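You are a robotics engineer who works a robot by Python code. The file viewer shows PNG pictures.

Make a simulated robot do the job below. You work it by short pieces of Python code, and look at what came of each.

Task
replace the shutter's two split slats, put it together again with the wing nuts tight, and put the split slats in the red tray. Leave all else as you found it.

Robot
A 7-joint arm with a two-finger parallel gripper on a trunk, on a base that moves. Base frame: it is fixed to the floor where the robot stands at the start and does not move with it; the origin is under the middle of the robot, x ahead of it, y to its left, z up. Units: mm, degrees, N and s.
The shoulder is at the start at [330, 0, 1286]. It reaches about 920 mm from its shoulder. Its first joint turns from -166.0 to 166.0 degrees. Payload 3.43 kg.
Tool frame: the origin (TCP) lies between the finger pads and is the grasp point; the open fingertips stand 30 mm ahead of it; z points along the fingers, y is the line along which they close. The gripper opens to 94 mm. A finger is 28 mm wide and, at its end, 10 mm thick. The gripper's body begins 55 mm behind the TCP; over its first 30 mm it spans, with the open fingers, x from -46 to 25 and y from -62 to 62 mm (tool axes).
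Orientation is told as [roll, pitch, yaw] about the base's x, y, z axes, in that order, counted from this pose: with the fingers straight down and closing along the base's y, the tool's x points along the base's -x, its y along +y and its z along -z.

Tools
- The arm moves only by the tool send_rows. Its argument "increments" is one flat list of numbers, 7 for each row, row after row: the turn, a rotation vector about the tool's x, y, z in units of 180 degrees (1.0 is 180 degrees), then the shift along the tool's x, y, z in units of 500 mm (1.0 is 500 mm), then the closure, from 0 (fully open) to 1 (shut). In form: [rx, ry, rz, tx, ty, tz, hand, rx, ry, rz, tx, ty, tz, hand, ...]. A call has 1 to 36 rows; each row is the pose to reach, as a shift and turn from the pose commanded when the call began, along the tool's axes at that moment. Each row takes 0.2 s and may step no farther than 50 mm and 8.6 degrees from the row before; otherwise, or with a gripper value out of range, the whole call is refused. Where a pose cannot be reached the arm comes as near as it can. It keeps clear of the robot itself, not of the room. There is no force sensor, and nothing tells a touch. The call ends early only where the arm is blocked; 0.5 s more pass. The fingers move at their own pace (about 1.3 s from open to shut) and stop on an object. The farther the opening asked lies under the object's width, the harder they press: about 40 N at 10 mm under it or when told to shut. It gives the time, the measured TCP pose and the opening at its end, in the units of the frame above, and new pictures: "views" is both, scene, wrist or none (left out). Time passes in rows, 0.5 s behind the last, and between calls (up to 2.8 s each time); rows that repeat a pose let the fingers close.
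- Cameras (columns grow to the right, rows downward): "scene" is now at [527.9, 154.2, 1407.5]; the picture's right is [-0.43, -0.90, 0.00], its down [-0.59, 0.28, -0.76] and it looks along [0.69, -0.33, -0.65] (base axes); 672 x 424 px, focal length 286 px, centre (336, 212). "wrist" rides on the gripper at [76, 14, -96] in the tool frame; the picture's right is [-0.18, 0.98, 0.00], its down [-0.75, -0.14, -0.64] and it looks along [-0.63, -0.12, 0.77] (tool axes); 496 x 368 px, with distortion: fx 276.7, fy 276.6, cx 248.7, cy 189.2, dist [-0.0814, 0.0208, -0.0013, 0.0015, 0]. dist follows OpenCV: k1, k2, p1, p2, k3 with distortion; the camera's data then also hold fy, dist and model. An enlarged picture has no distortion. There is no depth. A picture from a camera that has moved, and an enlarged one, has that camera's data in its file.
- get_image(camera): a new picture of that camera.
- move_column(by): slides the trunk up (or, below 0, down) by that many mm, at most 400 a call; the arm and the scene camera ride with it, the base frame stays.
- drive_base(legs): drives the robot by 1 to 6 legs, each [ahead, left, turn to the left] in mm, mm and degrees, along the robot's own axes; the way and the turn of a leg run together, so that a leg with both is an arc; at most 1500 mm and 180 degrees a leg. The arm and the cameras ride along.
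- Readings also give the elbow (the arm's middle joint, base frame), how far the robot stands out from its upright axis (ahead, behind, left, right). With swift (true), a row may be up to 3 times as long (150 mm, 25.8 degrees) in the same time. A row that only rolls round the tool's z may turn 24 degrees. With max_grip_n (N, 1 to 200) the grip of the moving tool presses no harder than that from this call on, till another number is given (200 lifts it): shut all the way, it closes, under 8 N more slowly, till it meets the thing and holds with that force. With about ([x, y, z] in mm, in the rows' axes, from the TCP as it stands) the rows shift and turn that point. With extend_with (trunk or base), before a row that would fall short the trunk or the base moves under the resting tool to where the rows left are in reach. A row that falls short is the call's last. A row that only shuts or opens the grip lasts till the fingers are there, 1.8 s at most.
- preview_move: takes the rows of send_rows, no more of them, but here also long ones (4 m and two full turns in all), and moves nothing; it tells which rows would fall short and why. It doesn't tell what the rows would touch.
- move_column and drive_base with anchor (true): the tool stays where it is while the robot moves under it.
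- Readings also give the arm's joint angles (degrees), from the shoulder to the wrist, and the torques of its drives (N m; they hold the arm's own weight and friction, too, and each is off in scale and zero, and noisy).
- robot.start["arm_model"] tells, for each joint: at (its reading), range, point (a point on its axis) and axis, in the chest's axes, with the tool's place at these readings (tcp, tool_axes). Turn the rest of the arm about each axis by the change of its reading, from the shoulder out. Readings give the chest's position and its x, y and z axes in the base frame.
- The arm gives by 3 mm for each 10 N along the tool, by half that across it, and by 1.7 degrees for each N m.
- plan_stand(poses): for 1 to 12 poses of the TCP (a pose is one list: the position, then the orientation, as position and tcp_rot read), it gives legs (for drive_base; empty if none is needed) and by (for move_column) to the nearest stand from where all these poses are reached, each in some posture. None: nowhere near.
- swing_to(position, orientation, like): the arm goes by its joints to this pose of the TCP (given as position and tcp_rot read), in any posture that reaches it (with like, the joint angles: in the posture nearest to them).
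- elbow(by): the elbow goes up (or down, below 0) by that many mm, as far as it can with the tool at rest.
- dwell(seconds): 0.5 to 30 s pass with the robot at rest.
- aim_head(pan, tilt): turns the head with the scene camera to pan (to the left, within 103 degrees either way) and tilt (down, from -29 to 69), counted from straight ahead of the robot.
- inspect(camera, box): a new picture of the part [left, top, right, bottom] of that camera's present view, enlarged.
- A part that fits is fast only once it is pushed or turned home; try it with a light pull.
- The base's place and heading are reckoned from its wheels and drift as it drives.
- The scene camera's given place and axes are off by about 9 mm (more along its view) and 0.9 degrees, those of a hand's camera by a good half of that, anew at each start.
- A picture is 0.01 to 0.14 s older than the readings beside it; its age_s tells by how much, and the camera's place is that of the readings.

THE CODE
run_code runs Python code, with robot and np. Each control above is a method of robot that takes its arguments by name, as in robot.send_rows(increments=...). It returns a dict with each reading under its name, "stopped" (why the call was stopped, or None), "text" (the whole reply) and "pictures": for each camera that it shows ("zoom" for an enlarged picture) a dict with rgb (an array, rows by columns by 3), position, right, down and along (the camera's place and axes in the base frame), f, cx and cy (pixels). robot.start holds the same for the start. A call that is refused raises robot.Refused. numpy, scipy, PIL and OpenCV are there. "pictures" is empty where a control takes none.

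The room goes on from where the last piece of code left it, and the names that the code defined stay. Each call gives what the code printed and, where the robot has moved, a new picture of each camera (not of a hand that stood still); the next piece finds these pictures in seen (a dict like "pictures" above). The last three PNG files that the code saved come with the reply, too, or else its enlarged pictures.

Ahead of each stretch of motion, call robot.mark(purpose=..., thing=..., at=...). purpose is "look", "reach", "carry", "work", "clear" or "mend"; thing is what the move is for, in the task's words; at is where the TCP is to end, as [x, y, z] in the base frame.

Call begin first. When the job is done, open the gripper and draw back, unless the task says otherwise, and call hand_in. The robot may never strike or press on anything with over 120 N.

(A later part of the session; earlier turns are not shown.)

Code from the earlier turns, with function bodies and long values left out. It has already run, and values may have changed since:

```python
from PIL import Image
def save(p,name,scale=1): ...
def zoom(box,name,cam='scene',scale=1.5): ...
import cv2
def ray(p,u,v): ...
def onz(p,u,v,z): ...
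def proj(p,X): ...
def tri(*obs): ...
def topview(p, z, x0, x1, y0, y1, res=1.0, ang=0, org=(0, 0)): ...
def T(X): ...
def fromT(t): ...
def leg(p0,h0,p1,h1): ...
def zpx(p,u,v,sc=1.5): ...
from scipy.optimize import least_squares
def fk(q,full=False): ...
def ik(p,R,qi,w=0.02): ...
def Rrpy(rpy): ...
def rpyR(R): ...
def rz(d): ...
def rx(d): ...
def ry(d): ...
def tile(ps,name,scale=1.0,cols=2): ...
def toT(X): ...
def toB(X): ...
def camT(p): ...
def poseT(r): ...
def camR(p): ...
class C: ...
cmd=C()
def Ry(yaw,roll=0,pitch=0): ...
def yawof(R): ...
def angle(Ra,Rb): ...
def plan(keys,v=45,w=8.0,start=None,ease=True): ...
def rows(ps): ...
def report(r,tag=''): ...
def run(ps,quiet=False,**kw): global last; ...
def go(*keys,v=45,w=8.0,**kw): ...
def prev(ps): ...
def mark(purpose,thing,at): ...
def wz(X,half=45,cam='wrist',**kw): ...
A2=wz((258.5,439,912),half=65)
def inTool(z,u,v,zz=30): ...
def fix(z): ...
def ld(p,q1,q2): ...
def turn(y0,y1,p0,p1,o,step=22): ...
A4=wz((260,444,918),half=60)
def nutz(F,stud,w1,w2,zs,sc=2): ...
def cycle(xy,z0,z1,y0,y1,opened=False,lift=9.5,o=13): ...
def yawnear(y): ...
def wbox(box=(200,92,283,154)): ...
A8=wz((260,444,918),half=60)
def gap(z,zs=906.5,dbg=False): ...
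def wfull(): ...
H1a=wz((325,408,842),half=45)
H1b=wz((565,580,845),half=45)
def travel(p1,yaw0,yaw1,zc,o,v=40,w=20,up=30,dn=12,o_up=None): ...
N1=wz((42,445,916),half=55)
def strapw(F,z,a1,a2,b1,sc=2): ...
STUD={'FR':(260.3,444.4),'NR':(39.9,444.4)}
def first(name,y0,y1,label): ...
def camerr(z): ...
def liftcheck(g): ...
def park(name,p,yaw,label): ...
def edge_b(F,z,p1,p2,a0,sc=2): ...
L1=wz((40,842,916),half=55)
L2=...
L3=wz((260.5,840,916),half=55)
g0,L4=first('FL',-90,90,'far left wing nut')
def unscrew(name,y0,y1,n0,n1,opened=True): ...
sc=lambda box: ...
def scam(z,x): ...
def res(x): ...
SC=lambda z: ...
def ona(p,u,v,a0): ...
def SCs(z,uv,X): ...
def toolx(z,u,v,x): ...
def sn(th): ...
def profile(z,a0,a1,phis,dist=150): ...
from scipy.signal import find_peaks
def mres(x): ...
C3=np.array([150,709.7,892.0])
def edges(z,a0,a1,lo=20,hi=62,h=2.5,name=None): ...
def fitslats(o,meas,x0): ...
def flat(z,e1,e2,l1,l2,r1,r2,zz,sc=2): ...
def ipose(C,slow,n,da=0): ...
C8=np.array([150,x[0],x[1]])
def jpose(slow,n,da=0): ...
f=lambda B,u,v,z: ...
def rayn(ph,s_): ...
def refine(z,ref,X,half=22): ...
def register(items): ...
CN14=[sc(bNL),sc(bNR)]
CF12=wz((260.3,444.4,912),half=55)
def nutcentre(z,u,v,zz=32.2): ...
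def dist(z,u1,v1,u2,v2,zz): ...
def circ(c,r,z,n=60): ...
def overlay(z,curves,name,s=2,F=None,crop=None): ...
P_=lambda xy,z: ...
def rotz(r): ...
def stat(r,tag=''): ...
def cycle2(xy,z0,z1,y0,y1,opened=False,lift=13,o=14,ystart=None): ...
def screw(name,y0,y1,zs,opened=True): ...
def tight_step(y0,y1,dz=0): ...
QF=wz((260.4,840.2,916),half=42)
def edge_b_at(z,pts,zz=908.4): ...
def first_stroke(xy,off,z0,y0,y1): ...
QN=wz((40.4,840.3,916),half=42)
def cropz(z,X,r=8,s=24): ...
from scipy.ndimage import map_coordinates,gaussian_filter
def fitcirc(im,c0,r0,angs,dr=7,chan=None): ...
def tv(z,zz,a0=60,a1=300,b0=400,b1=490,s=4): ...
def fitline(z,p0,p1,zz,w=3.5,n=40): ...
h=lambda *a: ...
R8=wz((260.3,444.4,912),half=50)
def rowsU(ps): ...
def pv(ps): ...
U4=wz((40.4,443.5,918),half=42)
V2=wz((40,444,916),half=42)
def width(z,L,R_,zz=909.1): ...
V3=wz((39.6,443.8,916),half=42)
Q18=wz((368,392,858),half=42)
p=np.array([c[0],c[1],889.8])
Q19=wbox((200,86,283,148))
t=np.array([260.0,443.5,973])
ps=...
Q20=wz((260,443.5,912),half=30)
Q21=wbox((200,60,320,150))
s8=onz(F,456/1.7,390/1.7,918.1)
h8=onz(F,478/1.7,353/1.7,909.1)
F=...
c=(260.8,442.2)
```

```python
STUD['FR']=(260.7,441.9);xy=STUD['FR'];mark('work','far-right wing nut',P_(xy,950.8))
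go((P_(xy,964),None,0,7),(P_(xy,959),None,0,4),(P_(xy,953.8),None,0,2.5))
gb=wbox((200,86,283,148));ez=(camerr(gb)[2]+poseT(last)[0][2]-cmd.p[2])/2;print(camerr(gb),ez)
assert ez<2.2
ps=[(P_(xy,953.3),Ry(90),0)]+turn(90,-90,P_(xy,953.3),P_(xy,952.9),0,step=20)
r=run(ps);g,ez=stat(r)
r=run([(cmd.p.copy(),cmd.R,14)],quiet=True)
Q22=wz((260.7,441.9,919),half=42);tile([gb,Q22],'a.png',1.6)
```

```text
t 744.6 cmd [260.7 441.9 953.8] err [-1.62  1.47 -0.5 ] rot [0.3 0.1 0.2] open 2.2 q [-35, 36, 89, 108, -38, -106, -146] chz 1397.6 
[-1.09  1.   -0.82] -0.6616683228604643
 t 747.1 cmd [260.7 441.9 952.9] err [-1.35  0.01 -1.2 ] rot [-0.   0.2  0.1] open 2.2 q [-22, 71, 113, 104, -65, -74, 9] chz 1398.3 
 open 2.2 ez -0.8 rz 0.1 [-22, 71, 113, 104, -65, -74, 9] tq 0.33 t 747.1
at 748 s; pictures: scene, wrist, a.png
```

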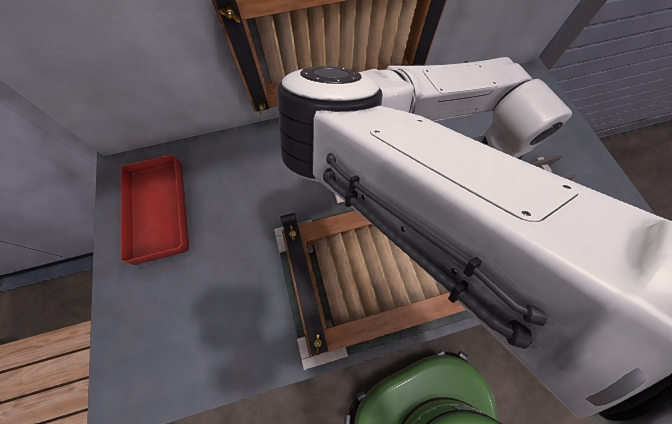

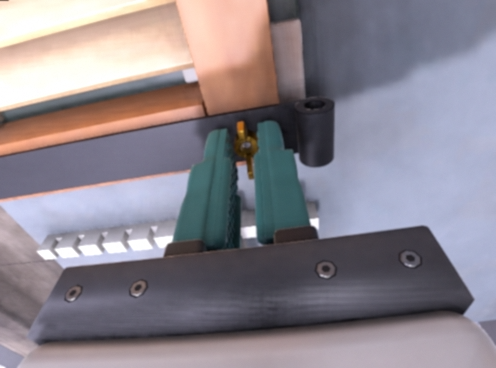

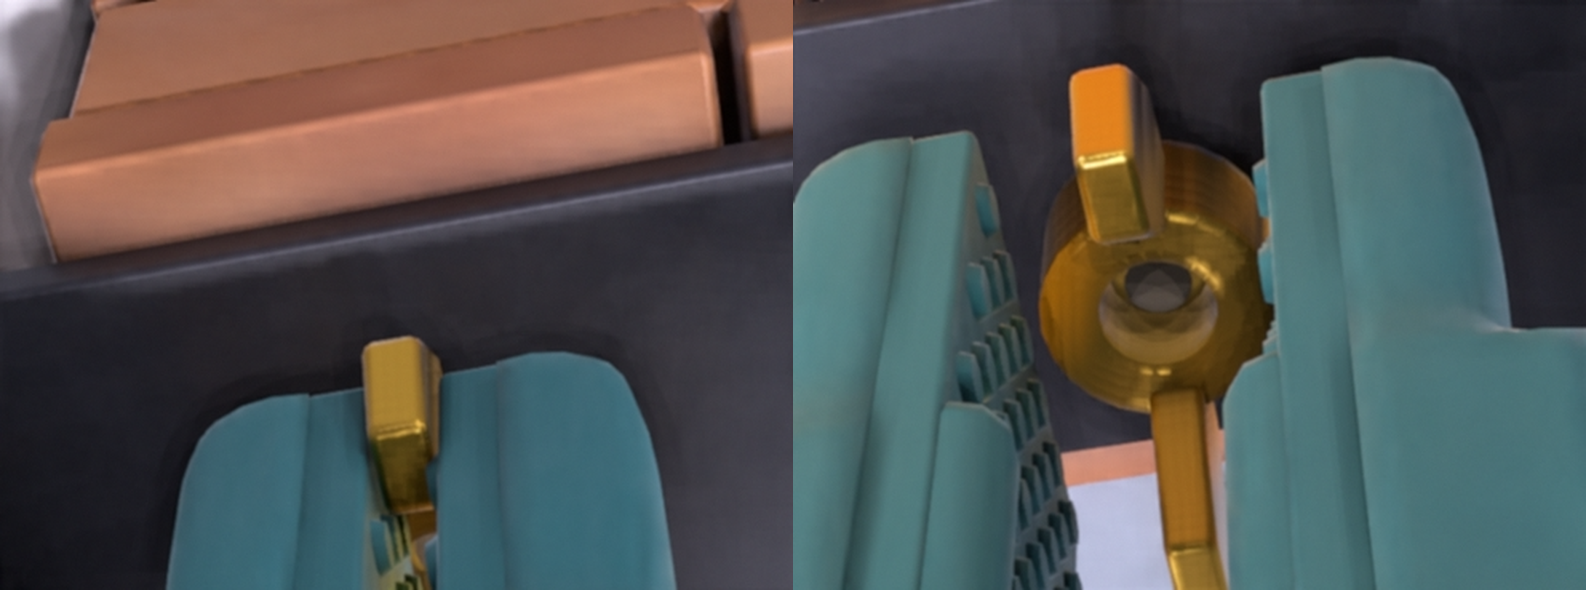

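```python
r=run(cycle2(xy,954.2,953.1,90,-90,opened=True),quiet=True);g,ez=stat(r)
assert 1.2<r['opening']<3.2 and ez<3
g=screw('FR',90,-90,[953.7,953.2,952.7,952.2,951.7,951.3,951.0],opened=False);save(g,'a.png',1.5)
```

```text
open 2.0 ez -1.6 rz 0.2 [-21, 73, 114, 105, -66, -72, 8] tq 0.36 t 753.5
953.7 open 2.0 ez -0.7 rz 0.4 [-20, 74, 115, 104, -67, -71, 7] tq 0.31 t 760.3
953.2 open 2.0 ez -1.8 rz 0.1 [-20, 74, 116, 104, -68, -70, 7] tq 0.4 t 766.7
952.7 open 2.0 ez -0.9 rz 0.1 [-19, 76, 117, 104, -68, -69, 6] tq 0.45 t 773.0
952.2 open 2.0 ez -1.3 rz -0.0 [-18, 77, 118, 104, -69, -67, 6] tq 0.37 t 779.2
951.7 open 2.0 ez -0.9 rz 0.3 [-18, 78, 119, 104, -70, -66, 5] tq 0.32 t 785.5
951.3 open 2.0 ez -1.9 rz -0.1 [-17, 79, 120, 104, -70, -64, 5] tq 0.38 t 791.8
951.0 open 2.0 ez -0.9 rz 0.3 [-17, 80, 121, 104, -71, -64, 4] tq 0.46 t 798.2
at 798 s; pictures: scene, wrist, a.png
```

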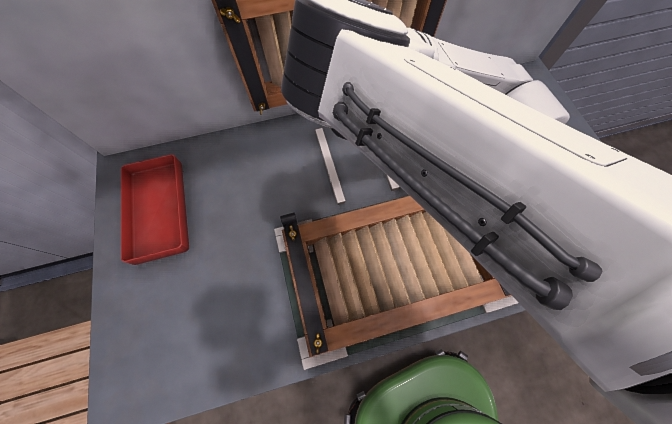

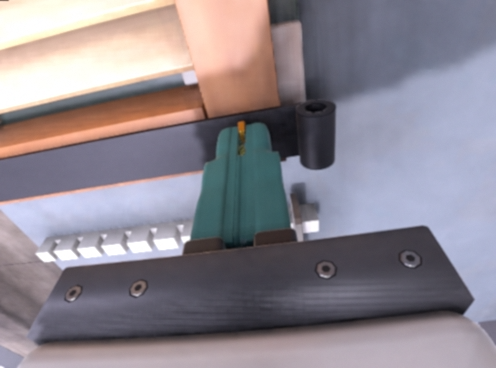

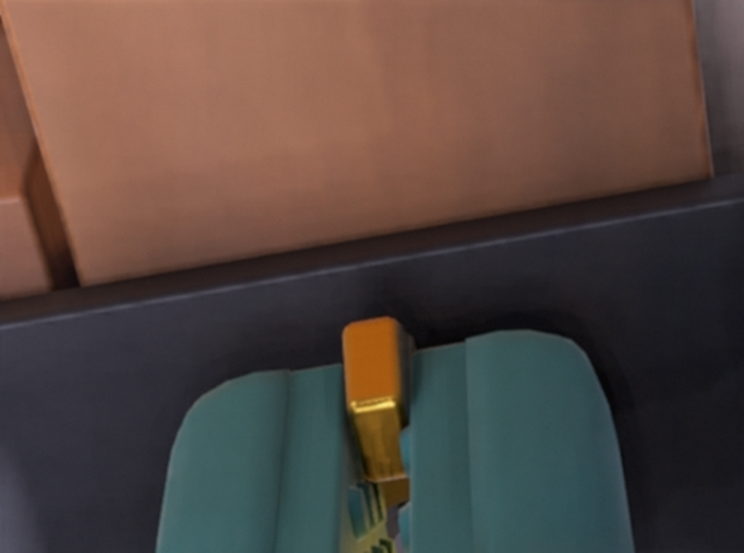

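```python
r=run(cycle2(xy,951.0,950.8,90,-30,ystart=-90),quiet=True);g,ez=stat(r)
def finish(y,target=0.95,ymin=-1e9,n=7):
    r=last
    for k in range(n):
        T=0.5*((r['joint torques'][6]-0.37)+(rotz(r)-0.15)/1.7)
        print('  torque ~%.2f'%T)
        if T>target-0.1 or r['opening']>3.1: break
        d=round(min(50,max(7,(target-max(T,0.1))/0.0155)))
        if y-d<ymin: print('out of room');break
        r=tight_step(y,y-d);y-=d
    return y
assert 1.2<r['opening']<3.2
yF=finish(-30,ymin=-240);g,ez=stat(last);save(g,'a.png',1.5)
```

```text
open 2.0 ez -1.8 rz 0.5 [-20, 74, 115, 104, -66, -71, -53] tq 0.43 t 804.7
  torque ~0.13
yaw -80 open 2.0 rz 0.2 tq 0.28 t 806.4
  torque ~-0.03
yaw -130 open 11.6 rz 2.5 tq 1.77 t 807.6
  torque ~1.39
 open 11.6 ez -1.3 rz 2.5 [-13, 84, 125, 104, -74, -58, 40] tq 1.77 t 807.6
at 808 s; pictures: scene, wrist, a.png
```

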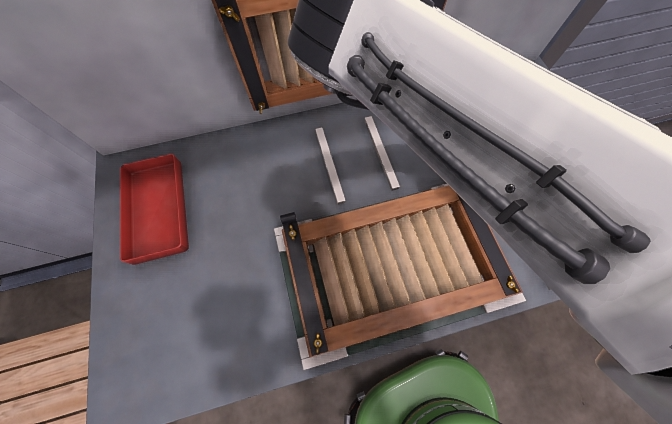

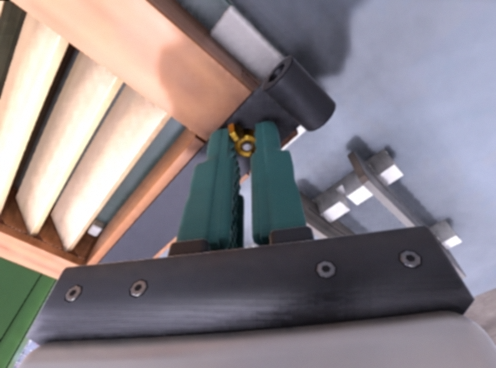

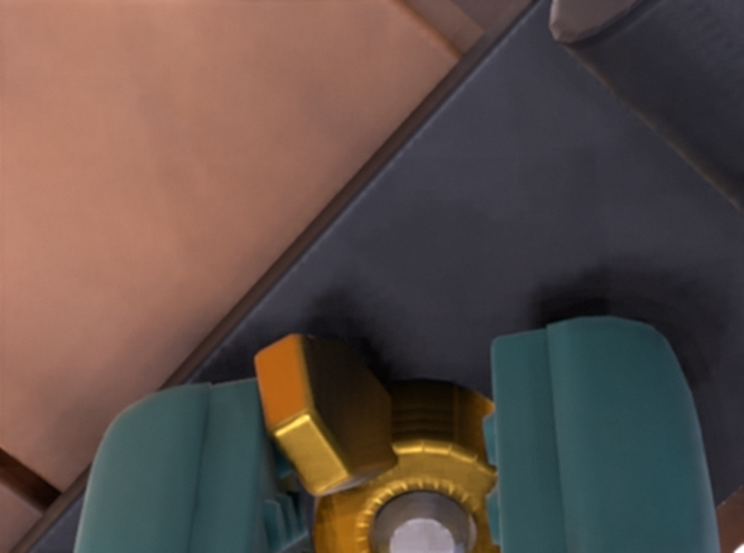

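```python
run([(cmd.p.copy(),cmd.R,17)],quiet=True)
Y1=wz((260.7,441.9,917),half=42)
F=fix(Y1);save(Y1,'a.png',2);print(camerr(Y1),last['joint torques'])
Y2=wbox((110,60,230,180));save(Y2,'b.png',2)
Y3=wbox((0,0,248,260));save(Y3,'c.png',2)
```

```text
[-0.69  1.79 -1.93] [1.37, 16.25, -6.71, 1.92, -1.02, -0.14, 0.38]
at 809 s; pictures: scene, wrist, a.png, b.png, c.png
```

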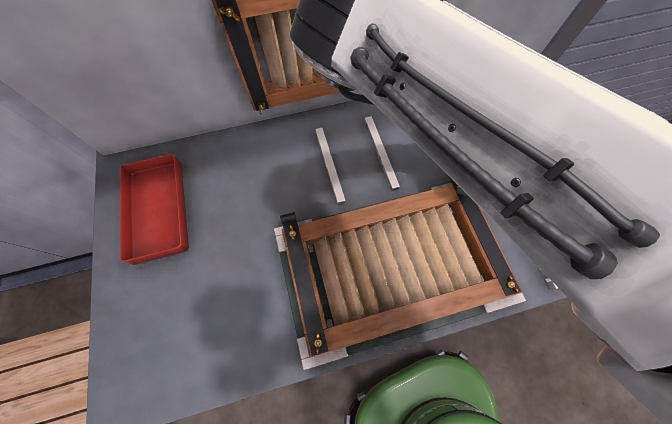

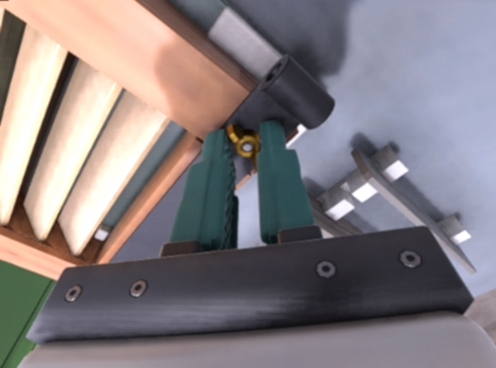

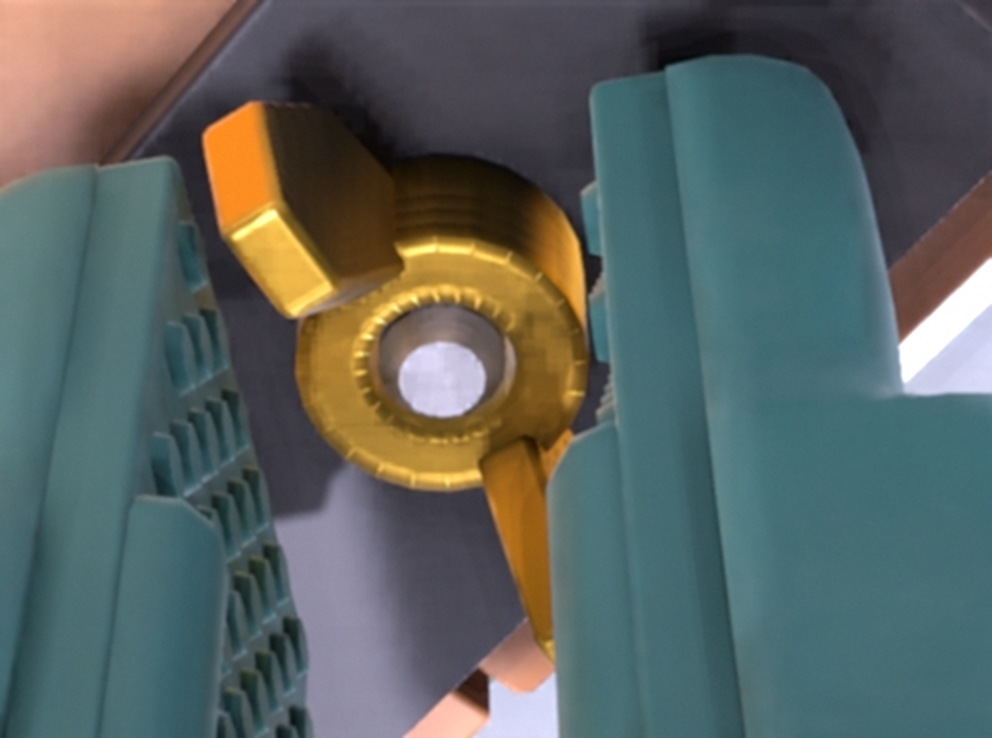

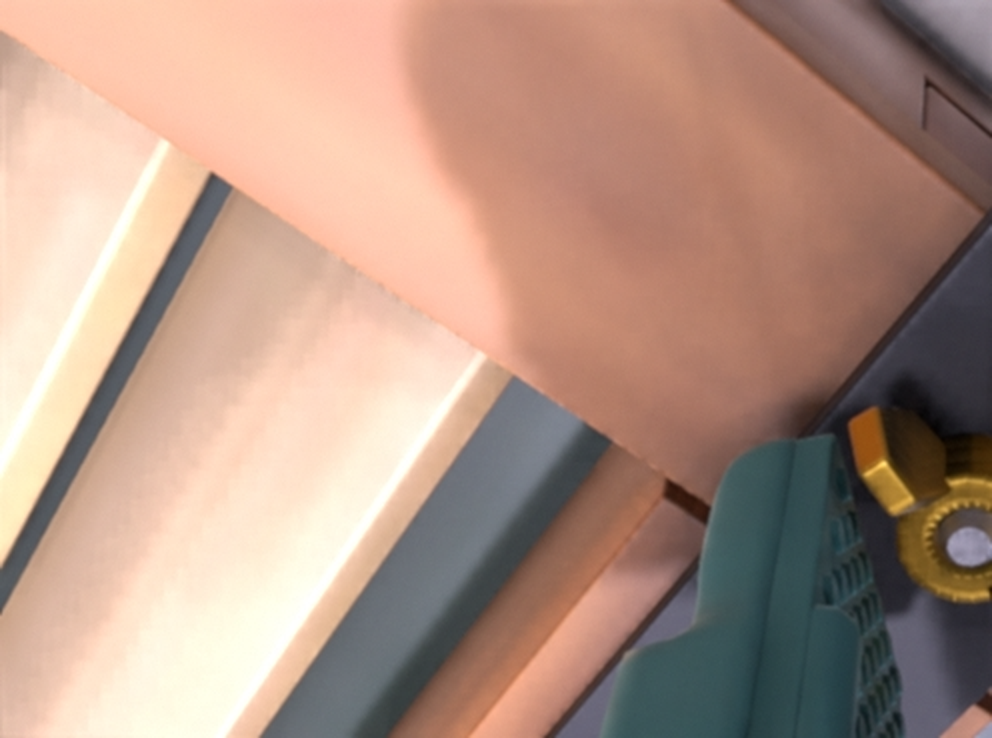

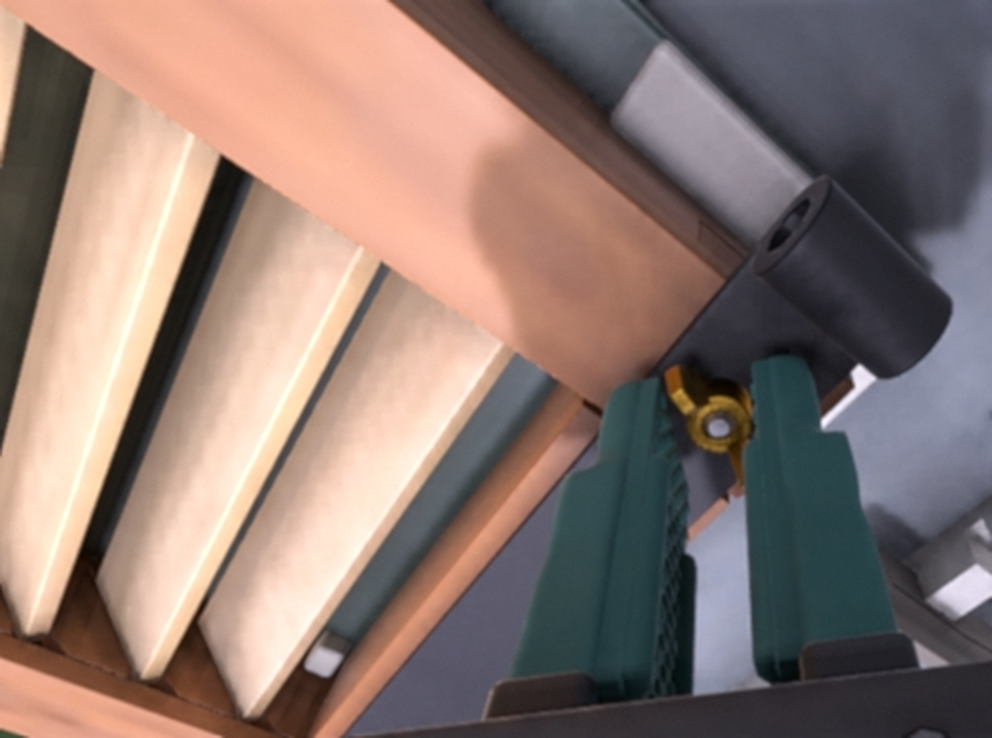

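```python
def locate(z,X):
    # find the stud's flat (grey, low saturation) near X in the top view
    im=cropz(z,X).astype(float);sat=(im.max(2)-im.min(2))/(im.max(2)+1);gold=((im[...,0]+im[...,1])/2-im[...,2])/(im.max(2)+1)
    m=((abs(gold)<0.12)&(sat<0.2)).astype(np.float32)
    k=np.zeros((101,101),np.float32);cv2.circle(k,(50,50),47,1,-1)
    sc_=cv2.filter2D(m,-1,k);sc_[:110]=0;sc_[300:]=0;sc_[:,:110]=0;sc_[:,280:]=0
    y,x=np.where(sc_>=sc_.max()*0.995);return x.mean(),y.max()-2
items={'FR0':(A2,(260.3,444,916),(182,215)),'NR0':(N1,(40,444.5,916),(188,220)),'NL0':(L1,(40.2,840.3,915.3),(189,230)),'FL0':(L3,(260.4,840.8,915),(174,222)),
'FRn':(Y1,(260.7,441.9,917.3),None),'NRn':(V3,(39.8,444,916),(194,255)),'NLn':(QN,(40.4,840.3,915.3),(179,232)),'FLn':(QF,(260.4,840.2,915),(185,247)),
'NRu':(U4,(39.42,444.56,916),(186,218)),'NRv':(V2,(40,444,917.5),(177,223)),'NL-1':(L2,(40.2,840.3,915.8),(187,210)),'FL-1':(L4,(260.4,840.3,915.5),(177,214))}
outs=[]
for n,(z,X,cs) in items.items():
    im=cropz(z,X);cs=cs or locate(z,X)
    c1,r1,e1=fitcirc(im,cs,49,np.arange(0,360,6))
    # bore edge: gold -> not gold, on the upper arc
    I=gaussian_filter(im.astype(float),(1.2,1.2,0));G=((I[...,0]+I[...,1])/2-I[...,2])
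    c=c1+[3,-20];r=79
    for it in range(3):
        P=[]
        for a_ in np.radians(np.arange(175,366,3)):
            d=np.array([np.cos(a_),np.sin(a_)]);t=np.arange(r-10,r+8,0.25);Xs=c+t[:,None]*d
            v=map_coordinates(G,[Xs[:,1],Xs[:,0]],order=1);P.append(Xs[np.argmax(np.gradient(v))])
        P=np.array(P);s=least_squares(lambda x:np.linalg.norm(P-x[:2],axis=1)-x[2],[*c,r],loss='soft_l1',f_scale=0.7);c,r=s.x[:2],s.x[2]
    F=fix(z);R=z['cmd'][1];tn=((F['position']-np.array(X))@R[:,0])/(F['position'][2]-X[2])
    top=c1[1]-(c[1]-r)
    print(n,'flat r %.1f bore r %.1f res %.2f'%(r1,r,np.median(abs(s.fun))),'dx %.1f dy %.1f top %.1f tn %.3f'%(c1[0]-c[0],c1[1]-c[1],top,tn),'s1 %.2f s2 %.2f'%((c1[1]-c[1])/24/tn,(top*48.6/r1-79)/24/tn))
    for cc,rr2 in((c1,r1),(c,r)): cv2.circle(im,tuple(np.round(cc*16).astype(int).tolist()),int(rr2*16),(255,0,0),1,cv2.LINE_AA,4)
    outs.append(im)
tile(outs,'a.png',1,cols=4)
```

```text
FR0 flat r 48.7 bore r 76.8 res 1.03 dx -6.3 dy 19.1 top 95.8 tn 0.489 s1 1.62 s2 1.42
NR0 flat r 47.9 bore r 78.0 res 0.69 dx -1.2 dy 18.8 top 96.9 tn 0.524 s1 1.50 s2 1.53
NL0 flat r 48.3 bore r 79.1 res 1.05 dx -3.6 dy 16.7 top 95.8 tn 0.537 s1 1.30 s2 1.35
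FL0 flat r 47.8 bore r 73.2 res 0.70 dx -4.2 dy 22.9 top 96.1 tn 0.518 s1 1.84 s2 1.51
FRn flat r 48.4 bore r 74.6 res 1.47 dx -6.3 dy 24.3 top 98.9 tn 0.586 s1 1.72 s2 1.44
NRn flat r 49.1 bore r 83.6 res 0.40 dx -4.6 dy 15.2 top 98.8 tn 0.580 s1 1.09 s2 1.35
NLn flat r 48.6 bore r 79.6 res 0.62 dx -2.8 dy 19.2 top 98.8 tn 0.593 s1 1.35 s2 1.39
FLn flat r 49.1 bore r 73.6 res 1.30 dx -5.9 dy 29.7 top 103.3 tn 0.591 s1 2.09 s2 1.64
NRu flat r 48.9 bore r 83.3 res 0.48 dx -4.3 dy 13.8 top 97.1 tn 0.520 s1 1.10 s2 1.39
NRv flat r 48.7 bore r 84.0 res 0.75 dx -4.4 dy 13.5 top 97.4 tn 0.591 s1 0.95 s2 1.29
NL-1 flat r 48.4 bore r 76.0 res 1.94 dx -6.7 dy 14.4 top 90.4 tn 0.587 s1 1.02 s2 0.84
FL-1 flat r 48.8 bore r 71.9 res 0.92 dx -4.6 dy 22.9 top 94.8 tn 0.579 s1 1.65 s2 1.11
at 809 s; pictures: a.png
```

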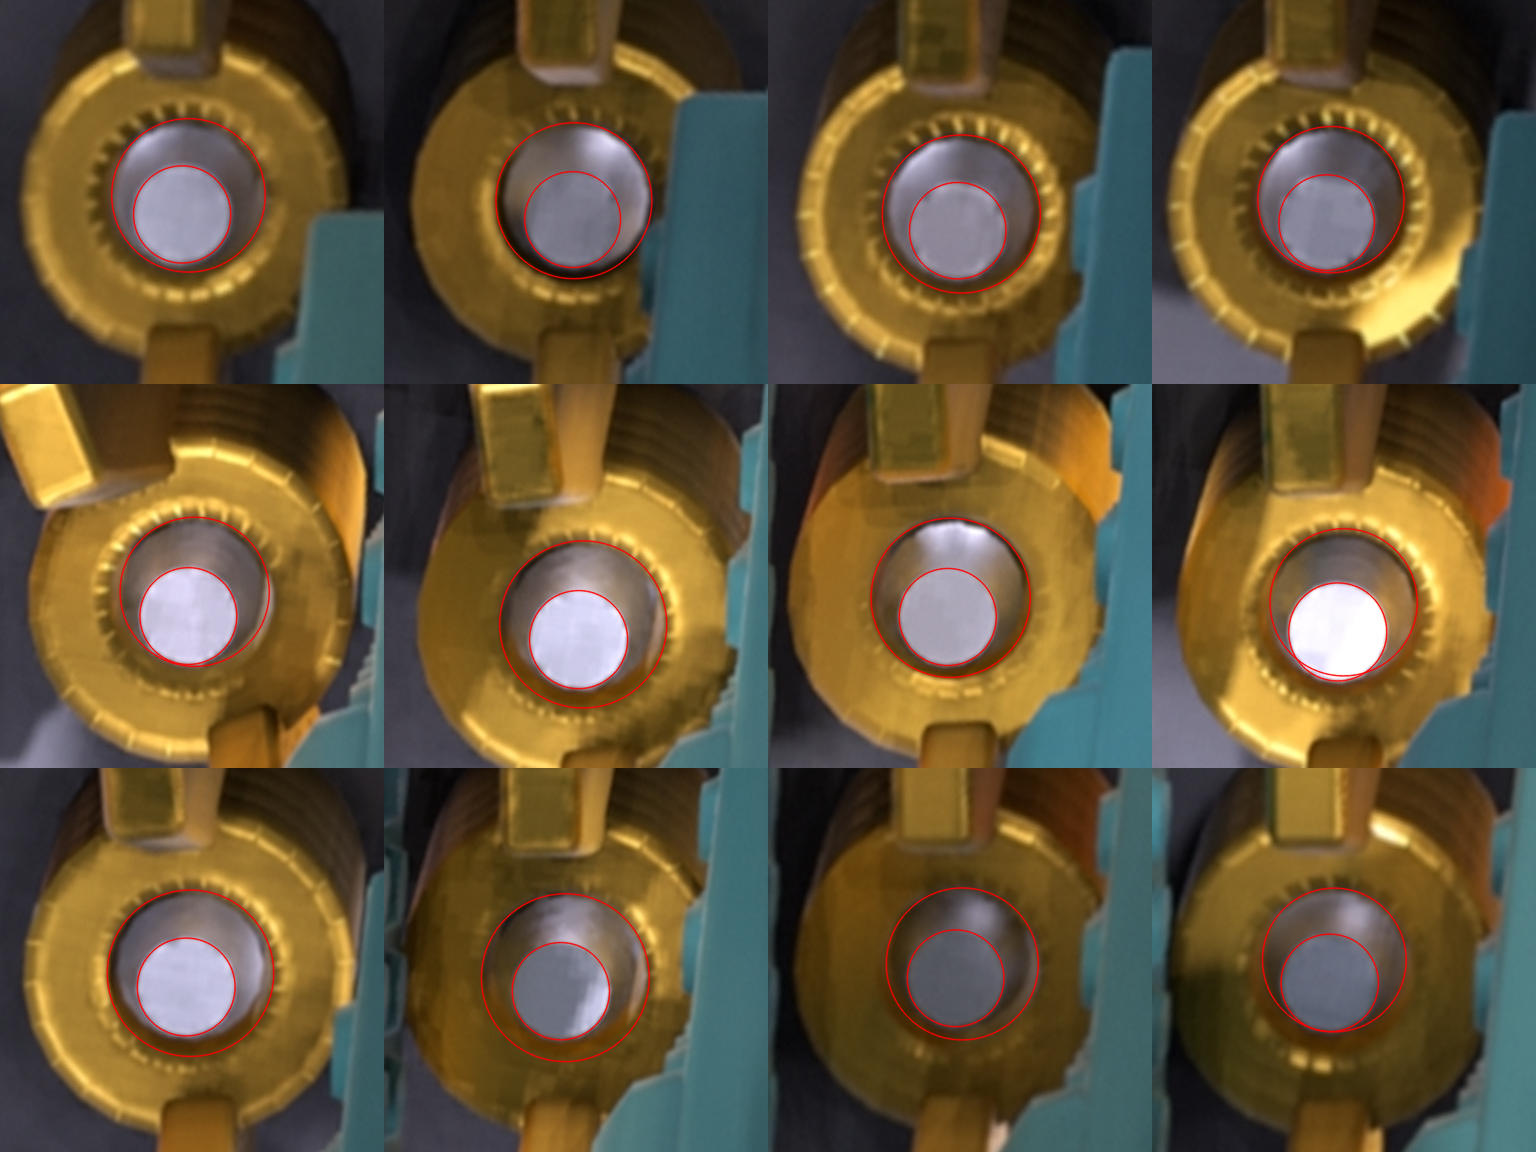

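```python
for n in ['A3','A4','A5','A5f','A6','A7','A8','G','B1','N1','N2','H1a','H1b','H2a','H2b','H2f','H2s','H2t','P1','SR0','SR1','SR2']:
    z=globals().get(n)
    if isinstance(z,list): print(n,'list',len(z),[ (q['cmd'][0],round(yawof(q['cmd'][1]))) for q in z if isinstance(q,dict) and 'cmd' in q]);continue
    if isinstance(z,dict) and 'rgb' in z: print(n,z['cmd'][0] if 'cmd' in z else None,round(yawof(z['cmd'][1])) if 'cmd' in z else None,z['f'])
F=fix(Y1);s_=onz(F,442/2,379/2,919.4);w_=onz(F,250/2,222/2,926.5);print(s_,w_,np.degrees(np.arctan2(*(w_-s_)[[1,0]])))
tile([A4,A8,gb,Q21],'a.png',1.7)
```

```text
A3 [260.1 444.2 950.5] -90 1130.4
A4 [259.8 443.  948.5] -90 1130.4
A5 [259.8 443.  949. ] 90 1130.4
A5f [259.8 443.  949. ] 90 276.7
A6 [259.8 443.  949. ] 90 1132.1
A7 [260.3 444.4 951.2] 90 1131.2
A8 [260.3 444.4 952.7] 90 1131.2
B1 [260.3 444.4 951.2] 90 1131.2
N1 [ 42. 445. 964.] 90 1232.1
N2 [ 39.9 444.4 949.2] -90 1120.5
H1a [260.3  444.4  958.78] 90 1412.2
H1b [260.3  444.4  958.78] 90 1327.4
H2a [368. 392. 890.] 90 1114.3
H2b [368. 392. 890.] 90 1084.8
H2f [368. 392. 890.] 90 276.7
H2s [368. 392. 890.] 90 1438.8
H2t [368. 392. 890.] 90 879.0
SR0 [205.  444.4 950. ] -180 276.7
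SR1 [205.  444.4 950. ] -180 1274.2
SR2 [205.  444.4 935.8] -180 1260.3
[260.53 441.52 919.4 ] [264.71 455.2  926.5 ] 73.00703058130344
at 809 s; pictures: a.png
```

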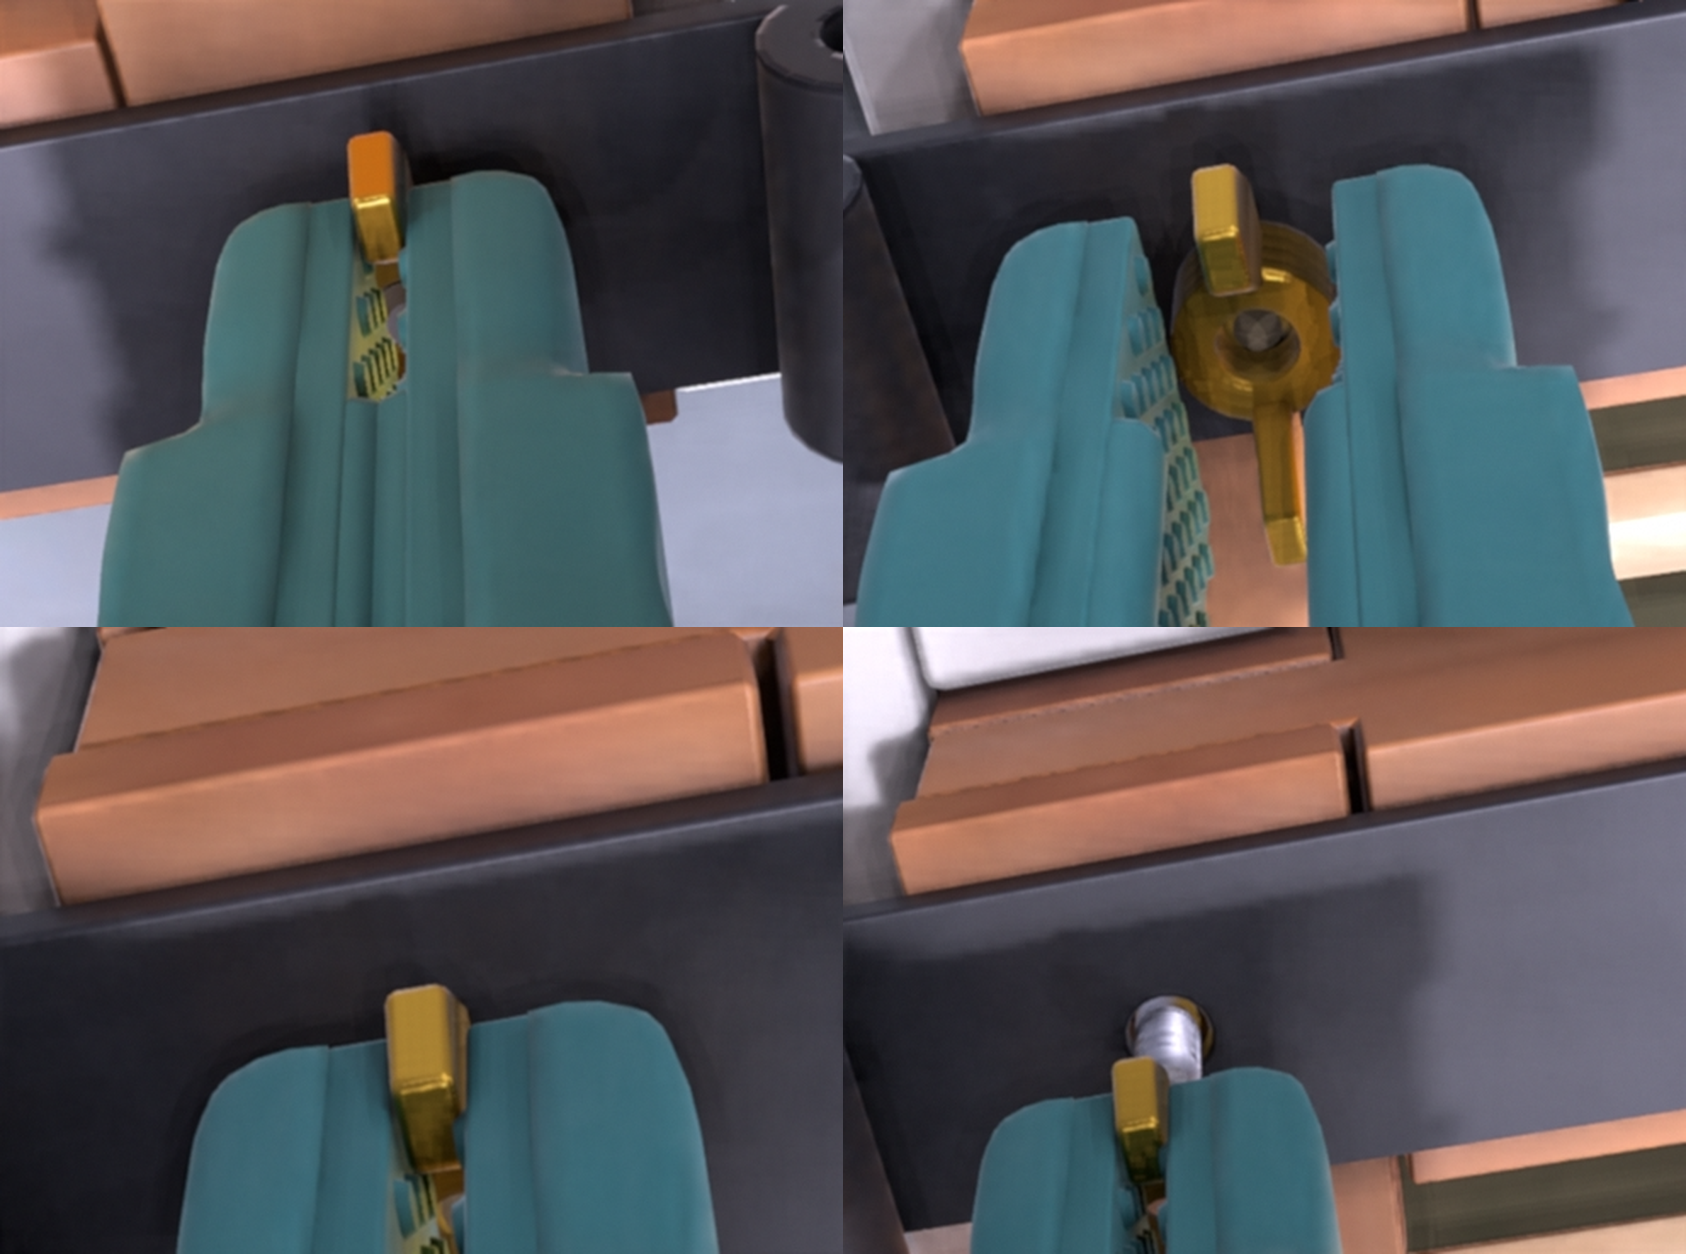

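```python
def ringfit(im,c0,Ns=range(20,41)):
    I=im.astype(float)[...,:2].mean(2);I=np.log(gaussian_filter(I,0.8)+15)
    th=np.arange(720)*np.pi/360;rs=np.arange(86,99,2.)
    def sig(c):
        Pp=map_coordinates(I,[c[1]+rs[:,None]*np.sin(th),c[0]+rs[:,None]*np.cos(th)],order=1)
        return Pp
    def score(c,N):
        Pp=sig(c);g_=np.abs(np.roll(Pp,-2,1)-np.roll(Pp,2,1));g_=np.minimum(g_,np.percentile(g_,92))
        loc=gaussian_filter(g_,(2,25),mode='wrap')+0.012
        return np.abs(((g_/loc)*np.exp(1j*N*th)).mean(1)).mean()
    best=[]
    for N in Ns:
        s=[(score(np.array(c0)+[dx,dy],N),dx,dy) for dx in np.arange(-6,6.1,1) for dy in np.arange(-9,9.1,1)]
        best.append((max(s),N))
    (s,dx,dy),N=max(best);c=np.array(c0)+[dx,dy]
    s2=max((score(c+[dx,dy],N),dx,dy) for dx in np.arange(-1,1.1,.25) for dy in np.arange(-1,1.1,.25))
    return c+s2[1:],N,s2[0]
res_={}
for n,(z,X,cs) in items.items():
    im=cropz(z,X);cs=cs or locate(z,X)
    c1,r1,e1=fitcirc(im,cs,49,np.arange(0,360,6))
    c,N,s=ringfit(im,c1+[3,-18],Ns=(24,28,32,36))
    F=fix(z);R=z['cmd'][1];tn=((F['position']-np.array(X))@R[:,0])/(F['position'][2]-X[2])
    print(n,'N',N,'score %.2f dx %.1f dy %.1f  s %.2f'%(s,c1[0]-c[0],c1[1]-c[1],(c1[1]-c[1])/24/tn))
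tile([H1a,H1b,CF12,CN14],'a.png',1.6)
```

```text
FR0 N 24 score 0.18 dx -2.0 dy 12.5  s 1.06
NR0 N 24 score 0.14 dx -3.2 dy 14.8  s 1.17
NL0 N 24 score 0.21 dx -1.8 dy 15.0  s 1.16
FL0 N 24 score 0.21 dx -1.8 dy 15.8  s 1.27
FRn N 24 score 0.19 dx -2.8 dy 13.5  s 0.96
NRn N 24 score 0.15 dx -1.0 dy 14.0  s 1.01
NLn N 24 score 0.12 dx -3.8 dy 18.5  s 1.30
FLn N 24 score 0.17 dx -2.5 dy 17.2  s 1.22
NRu N 24 score 0.21 dx -3.8 dy 12.8  s 1.02
NRv N 24 score 0.12 dx 0.2 dy 13.8  s 0.97
NL-1 N 28 score 0.06 dx -8.8 dy 10.8  s 0.76
FL-1 N 24 score 0.13 dx -2.0 dy 9.2  s 0.67
Traceback (most recent call last):
  File "code193", line 25, in <module>
    tile([H1a,H1b,CF12,CN14],'a.png',1.6)
    ~~~~^^^^^^^^^^^^^^^^^^^^^^^^^^^^^^^^^
  File "code17", line 3, in tile
    ims=[Image.fromarray(p['rgb'] if isinstance(p,dict) else p) for p in ps]
         ~~~~~~~~~~~~~~~^^^^^^^^^^^^^^^^^^^^^^^^^^^^^^^^^^^^^^^
AttributeError: 'list' object has no attribute '__array_interface__'
at 809 s; pictures: none, as the robot has not moved
```

```python
Z10=sc((300,215,412,335));Z11=sc((385,195,497,315))
Ya=sc((305,225,417,296));Yb=sc((385,200,497,271));Yc=sc((305,280,417,351));Yd=sc((390,250,502,321))
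tile([Ya,Yb,Yc,Yd],'a.png',1.3)
Y4=wbox((0,190,100,264));save(Y4,'b.png',2)
print(SC(Ya)['position'])
```

```text
[  61.15  799.52 1502.29]
at 809 s; pictures: a.png, b.png
```

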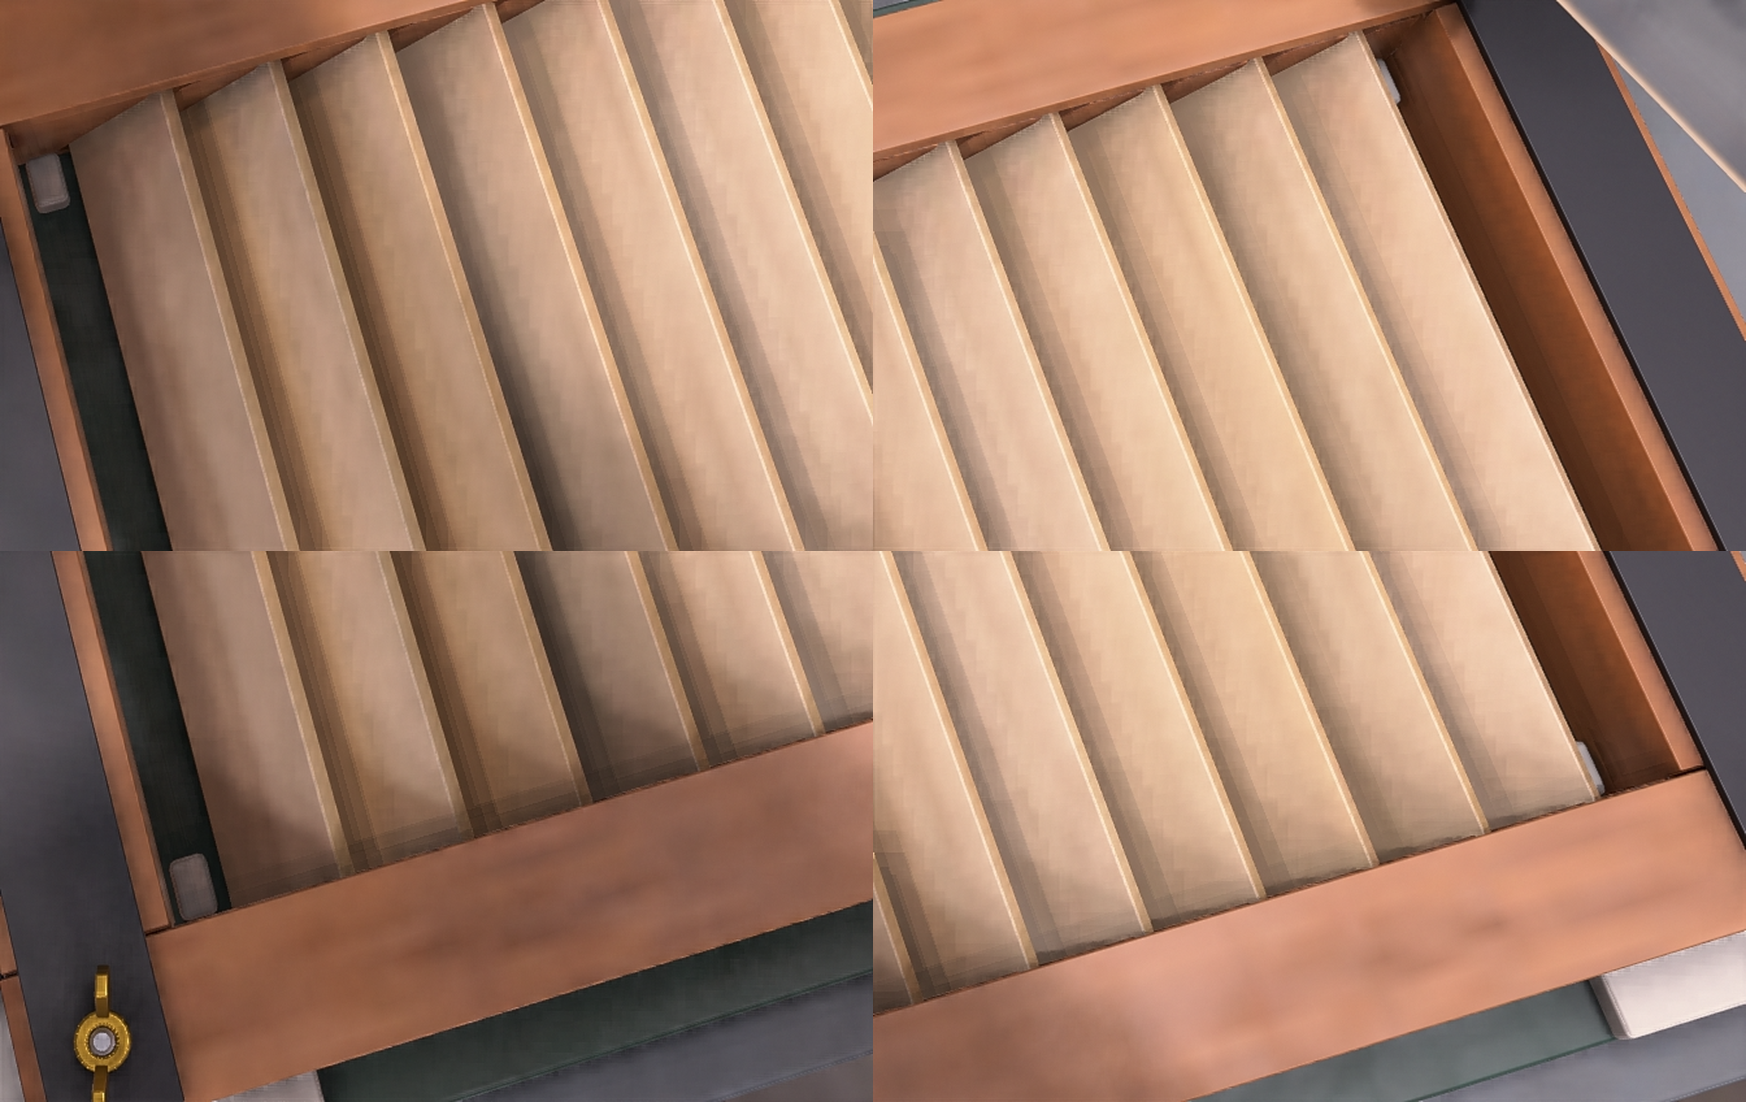

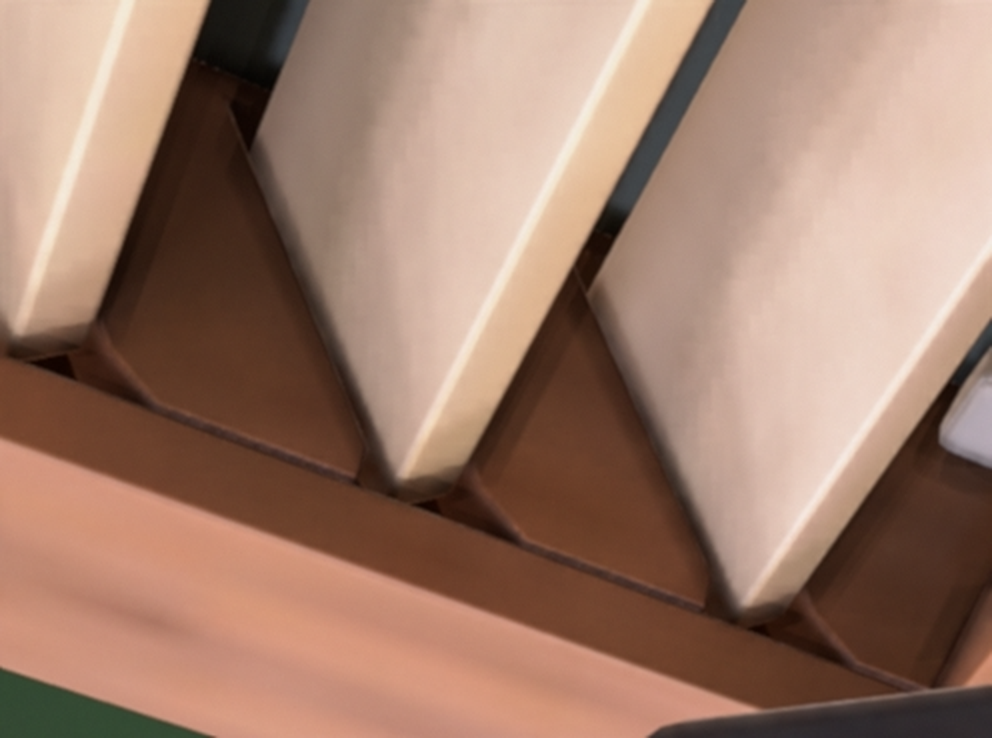

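```python
def ridge(z,a0,a1,b0,b1,zz=898.5):
    F=SC(z);B=np.arange(b0,b1,0.05);A=np.linspace(a0,a1,60)
    AA,BB=np.meshgrid(A,B);uv=np.array(proj(F,np.c_[AA.ravel(),BB.ravel(),np.full(AA.size,zz)])).reshape(*AA.shape,2).astype(np.float32)
    H_,W_=z['rgb'].shape[:2];ok=(uv[...,0]>1)&(uv[...,0]<W_-2)&(uv[...,1]>1)&(uv[...,1]<H_-2)
    I=cv2.remap(z['rgb'].astype(np.float32).mean(2),uv[...,0],uv[...,1],cv2.INTER_CUBIC)
    pr=(I*ok).sum(1)/np.maximum(ok.sum(1),1);d=gaussian_filter(pr,6)-gaussian_filter(pr,20);d[ok.mean(1)<0.9]=0
    for i in range(60):
        d[np.roll(ok.mean(1)<0.9,i-30)]=0
    pk,_=find_peaks(d,height=0.35*d.max(),distance=400);return B[pk],d[pk]
for nm,z,a0,a1,b0,b1 in [('far L',Ya,200,232,560,820),('far R',Yb,200,232,460,680),('near L',Yc,68,100,600,820),('near R',Yd,68,100,460,700)]:
    b_,hh=ridge(z,a0,a1,b0,b1);k=np.round((b_-b_[0])/31.95);co=np.polyfit(k,b_,1)
    print(nm,b_.round(2),'res',(b_-np.polyval(co,k)).round(2),'pitch %.2f'%co[0],hh.round(1))
print(C3,C8)
```

```text
far L [645.6  677.65 706.9  738.75 773.85 801.75] res [ 0.17  0.76 -1.45 -1.06  2.57 -0.99] pitch 31.46 [17.3 20.  19.4 16.  14.  12.4]
far R [485.25 517.3  549.4  581.5  613.55] res [ 0.01 -0.02  0.    0.02 -0.01] pitch 32.08 [21.9 16.8 15.5 16.3 17. ]
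near L [645.65 677.75 707.   738.9  773.9  801.95] res [ 0.16  0.78 -1.45 -1.03  2.49 -0.95] pitch 31.48 [18.6 14.5 18.9 14.8 14.5 11.5]
near R [485.25 517.3  549.35 581.5  613.5  645.65] res [ 0.02 -0.01 -0.04  0.04 -0.04  0.03] pitch 32.08 [22.8 18.2 18.2 17.8 17.3 18.1]
[150.  709.7 892. ] [150.   550.02 891.31]
at 809 s; pictures: none, as the robot has not moved
```

```python
def strip(z,a0,a1,bc,zz=898.5,w=9):
    F=SC(z);B=np.arange(bc-w,bc+w,0.05);A=np.linspace(a0,a1,60)
    AA,BB=np.meshgrid(A,B);uv=np.array(proj(F,np.c_[AA.ravel(),BB.ravel(),np.full(AA.size,zz)])).reshape(*AA.shape,2).astype(np.float32)
    I=cv2.remap(z['rgb'].astype(np.float32).mean(2),uv[...,0],uv[...,1],cv2.INTER_CUBIC);return B-bc,I.mean(1)
img=np.full((900,1500,3),255,np.uint8)
for j,(z,a0,a1) in enumerate([(Ya,200,232),(Yc,68,100)]):
    for k in range(5,10):
        bc=485.25+32.08*k;x,y=strip(z,a0,a1,bc)
        d=gaussian_filter(y,4)-gaussian_filter(y,14);m=abs(x)<1.6;g_=np.gradient(gaussian_filter(y,4));m2=(x>-6)&(x<-2)
        print(j,k+1,'ridge %.2f'%x[m][np.argmax(d[m])],'h %.1f'%d[m].max(),' outer edge %.2f'%x[m2][np.argmax(abs(g_[m2]))])
        pts=np.c_[375+750*j+x*38,90+(k-5)*175-(y-y.mean())*1.5].astype(np.int32);cv2.polylines(img,[pts],False,(0,0,0),1,cv2.LINE_AA)
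    cv2.line(img,(375+750*j,0),(375+750*j,899),(255,0,0),1)
Image.fromarray(img).save('a.png')
```

```text
0 6 ridge -0.05 h 17.0  outer edge -2.95
0 7 ridge -0.05 h 20.3  outer edge -3.15
0 8 ridge -0.10 h 17.3  outer edge -3.40
0 9 ridge -0.10 h 11.6  outer edge -3.65
0 10 ridge -0.10 h 14.7  outer edge -3.85
1 6 ridge -0.00 h 18.6  outer edge -2.85
1 7 ridge 0.05 h 15.1  outer edge -3.05
1 8 ridge -0.00 h 12.2  outer edge -3.25
1 9 ridge -0.00 h 11.8  outer edge -3.45
1 10 ridge -0.05 h 14.6  outer edge -3.65
at 809 s; pictures: a.png
```

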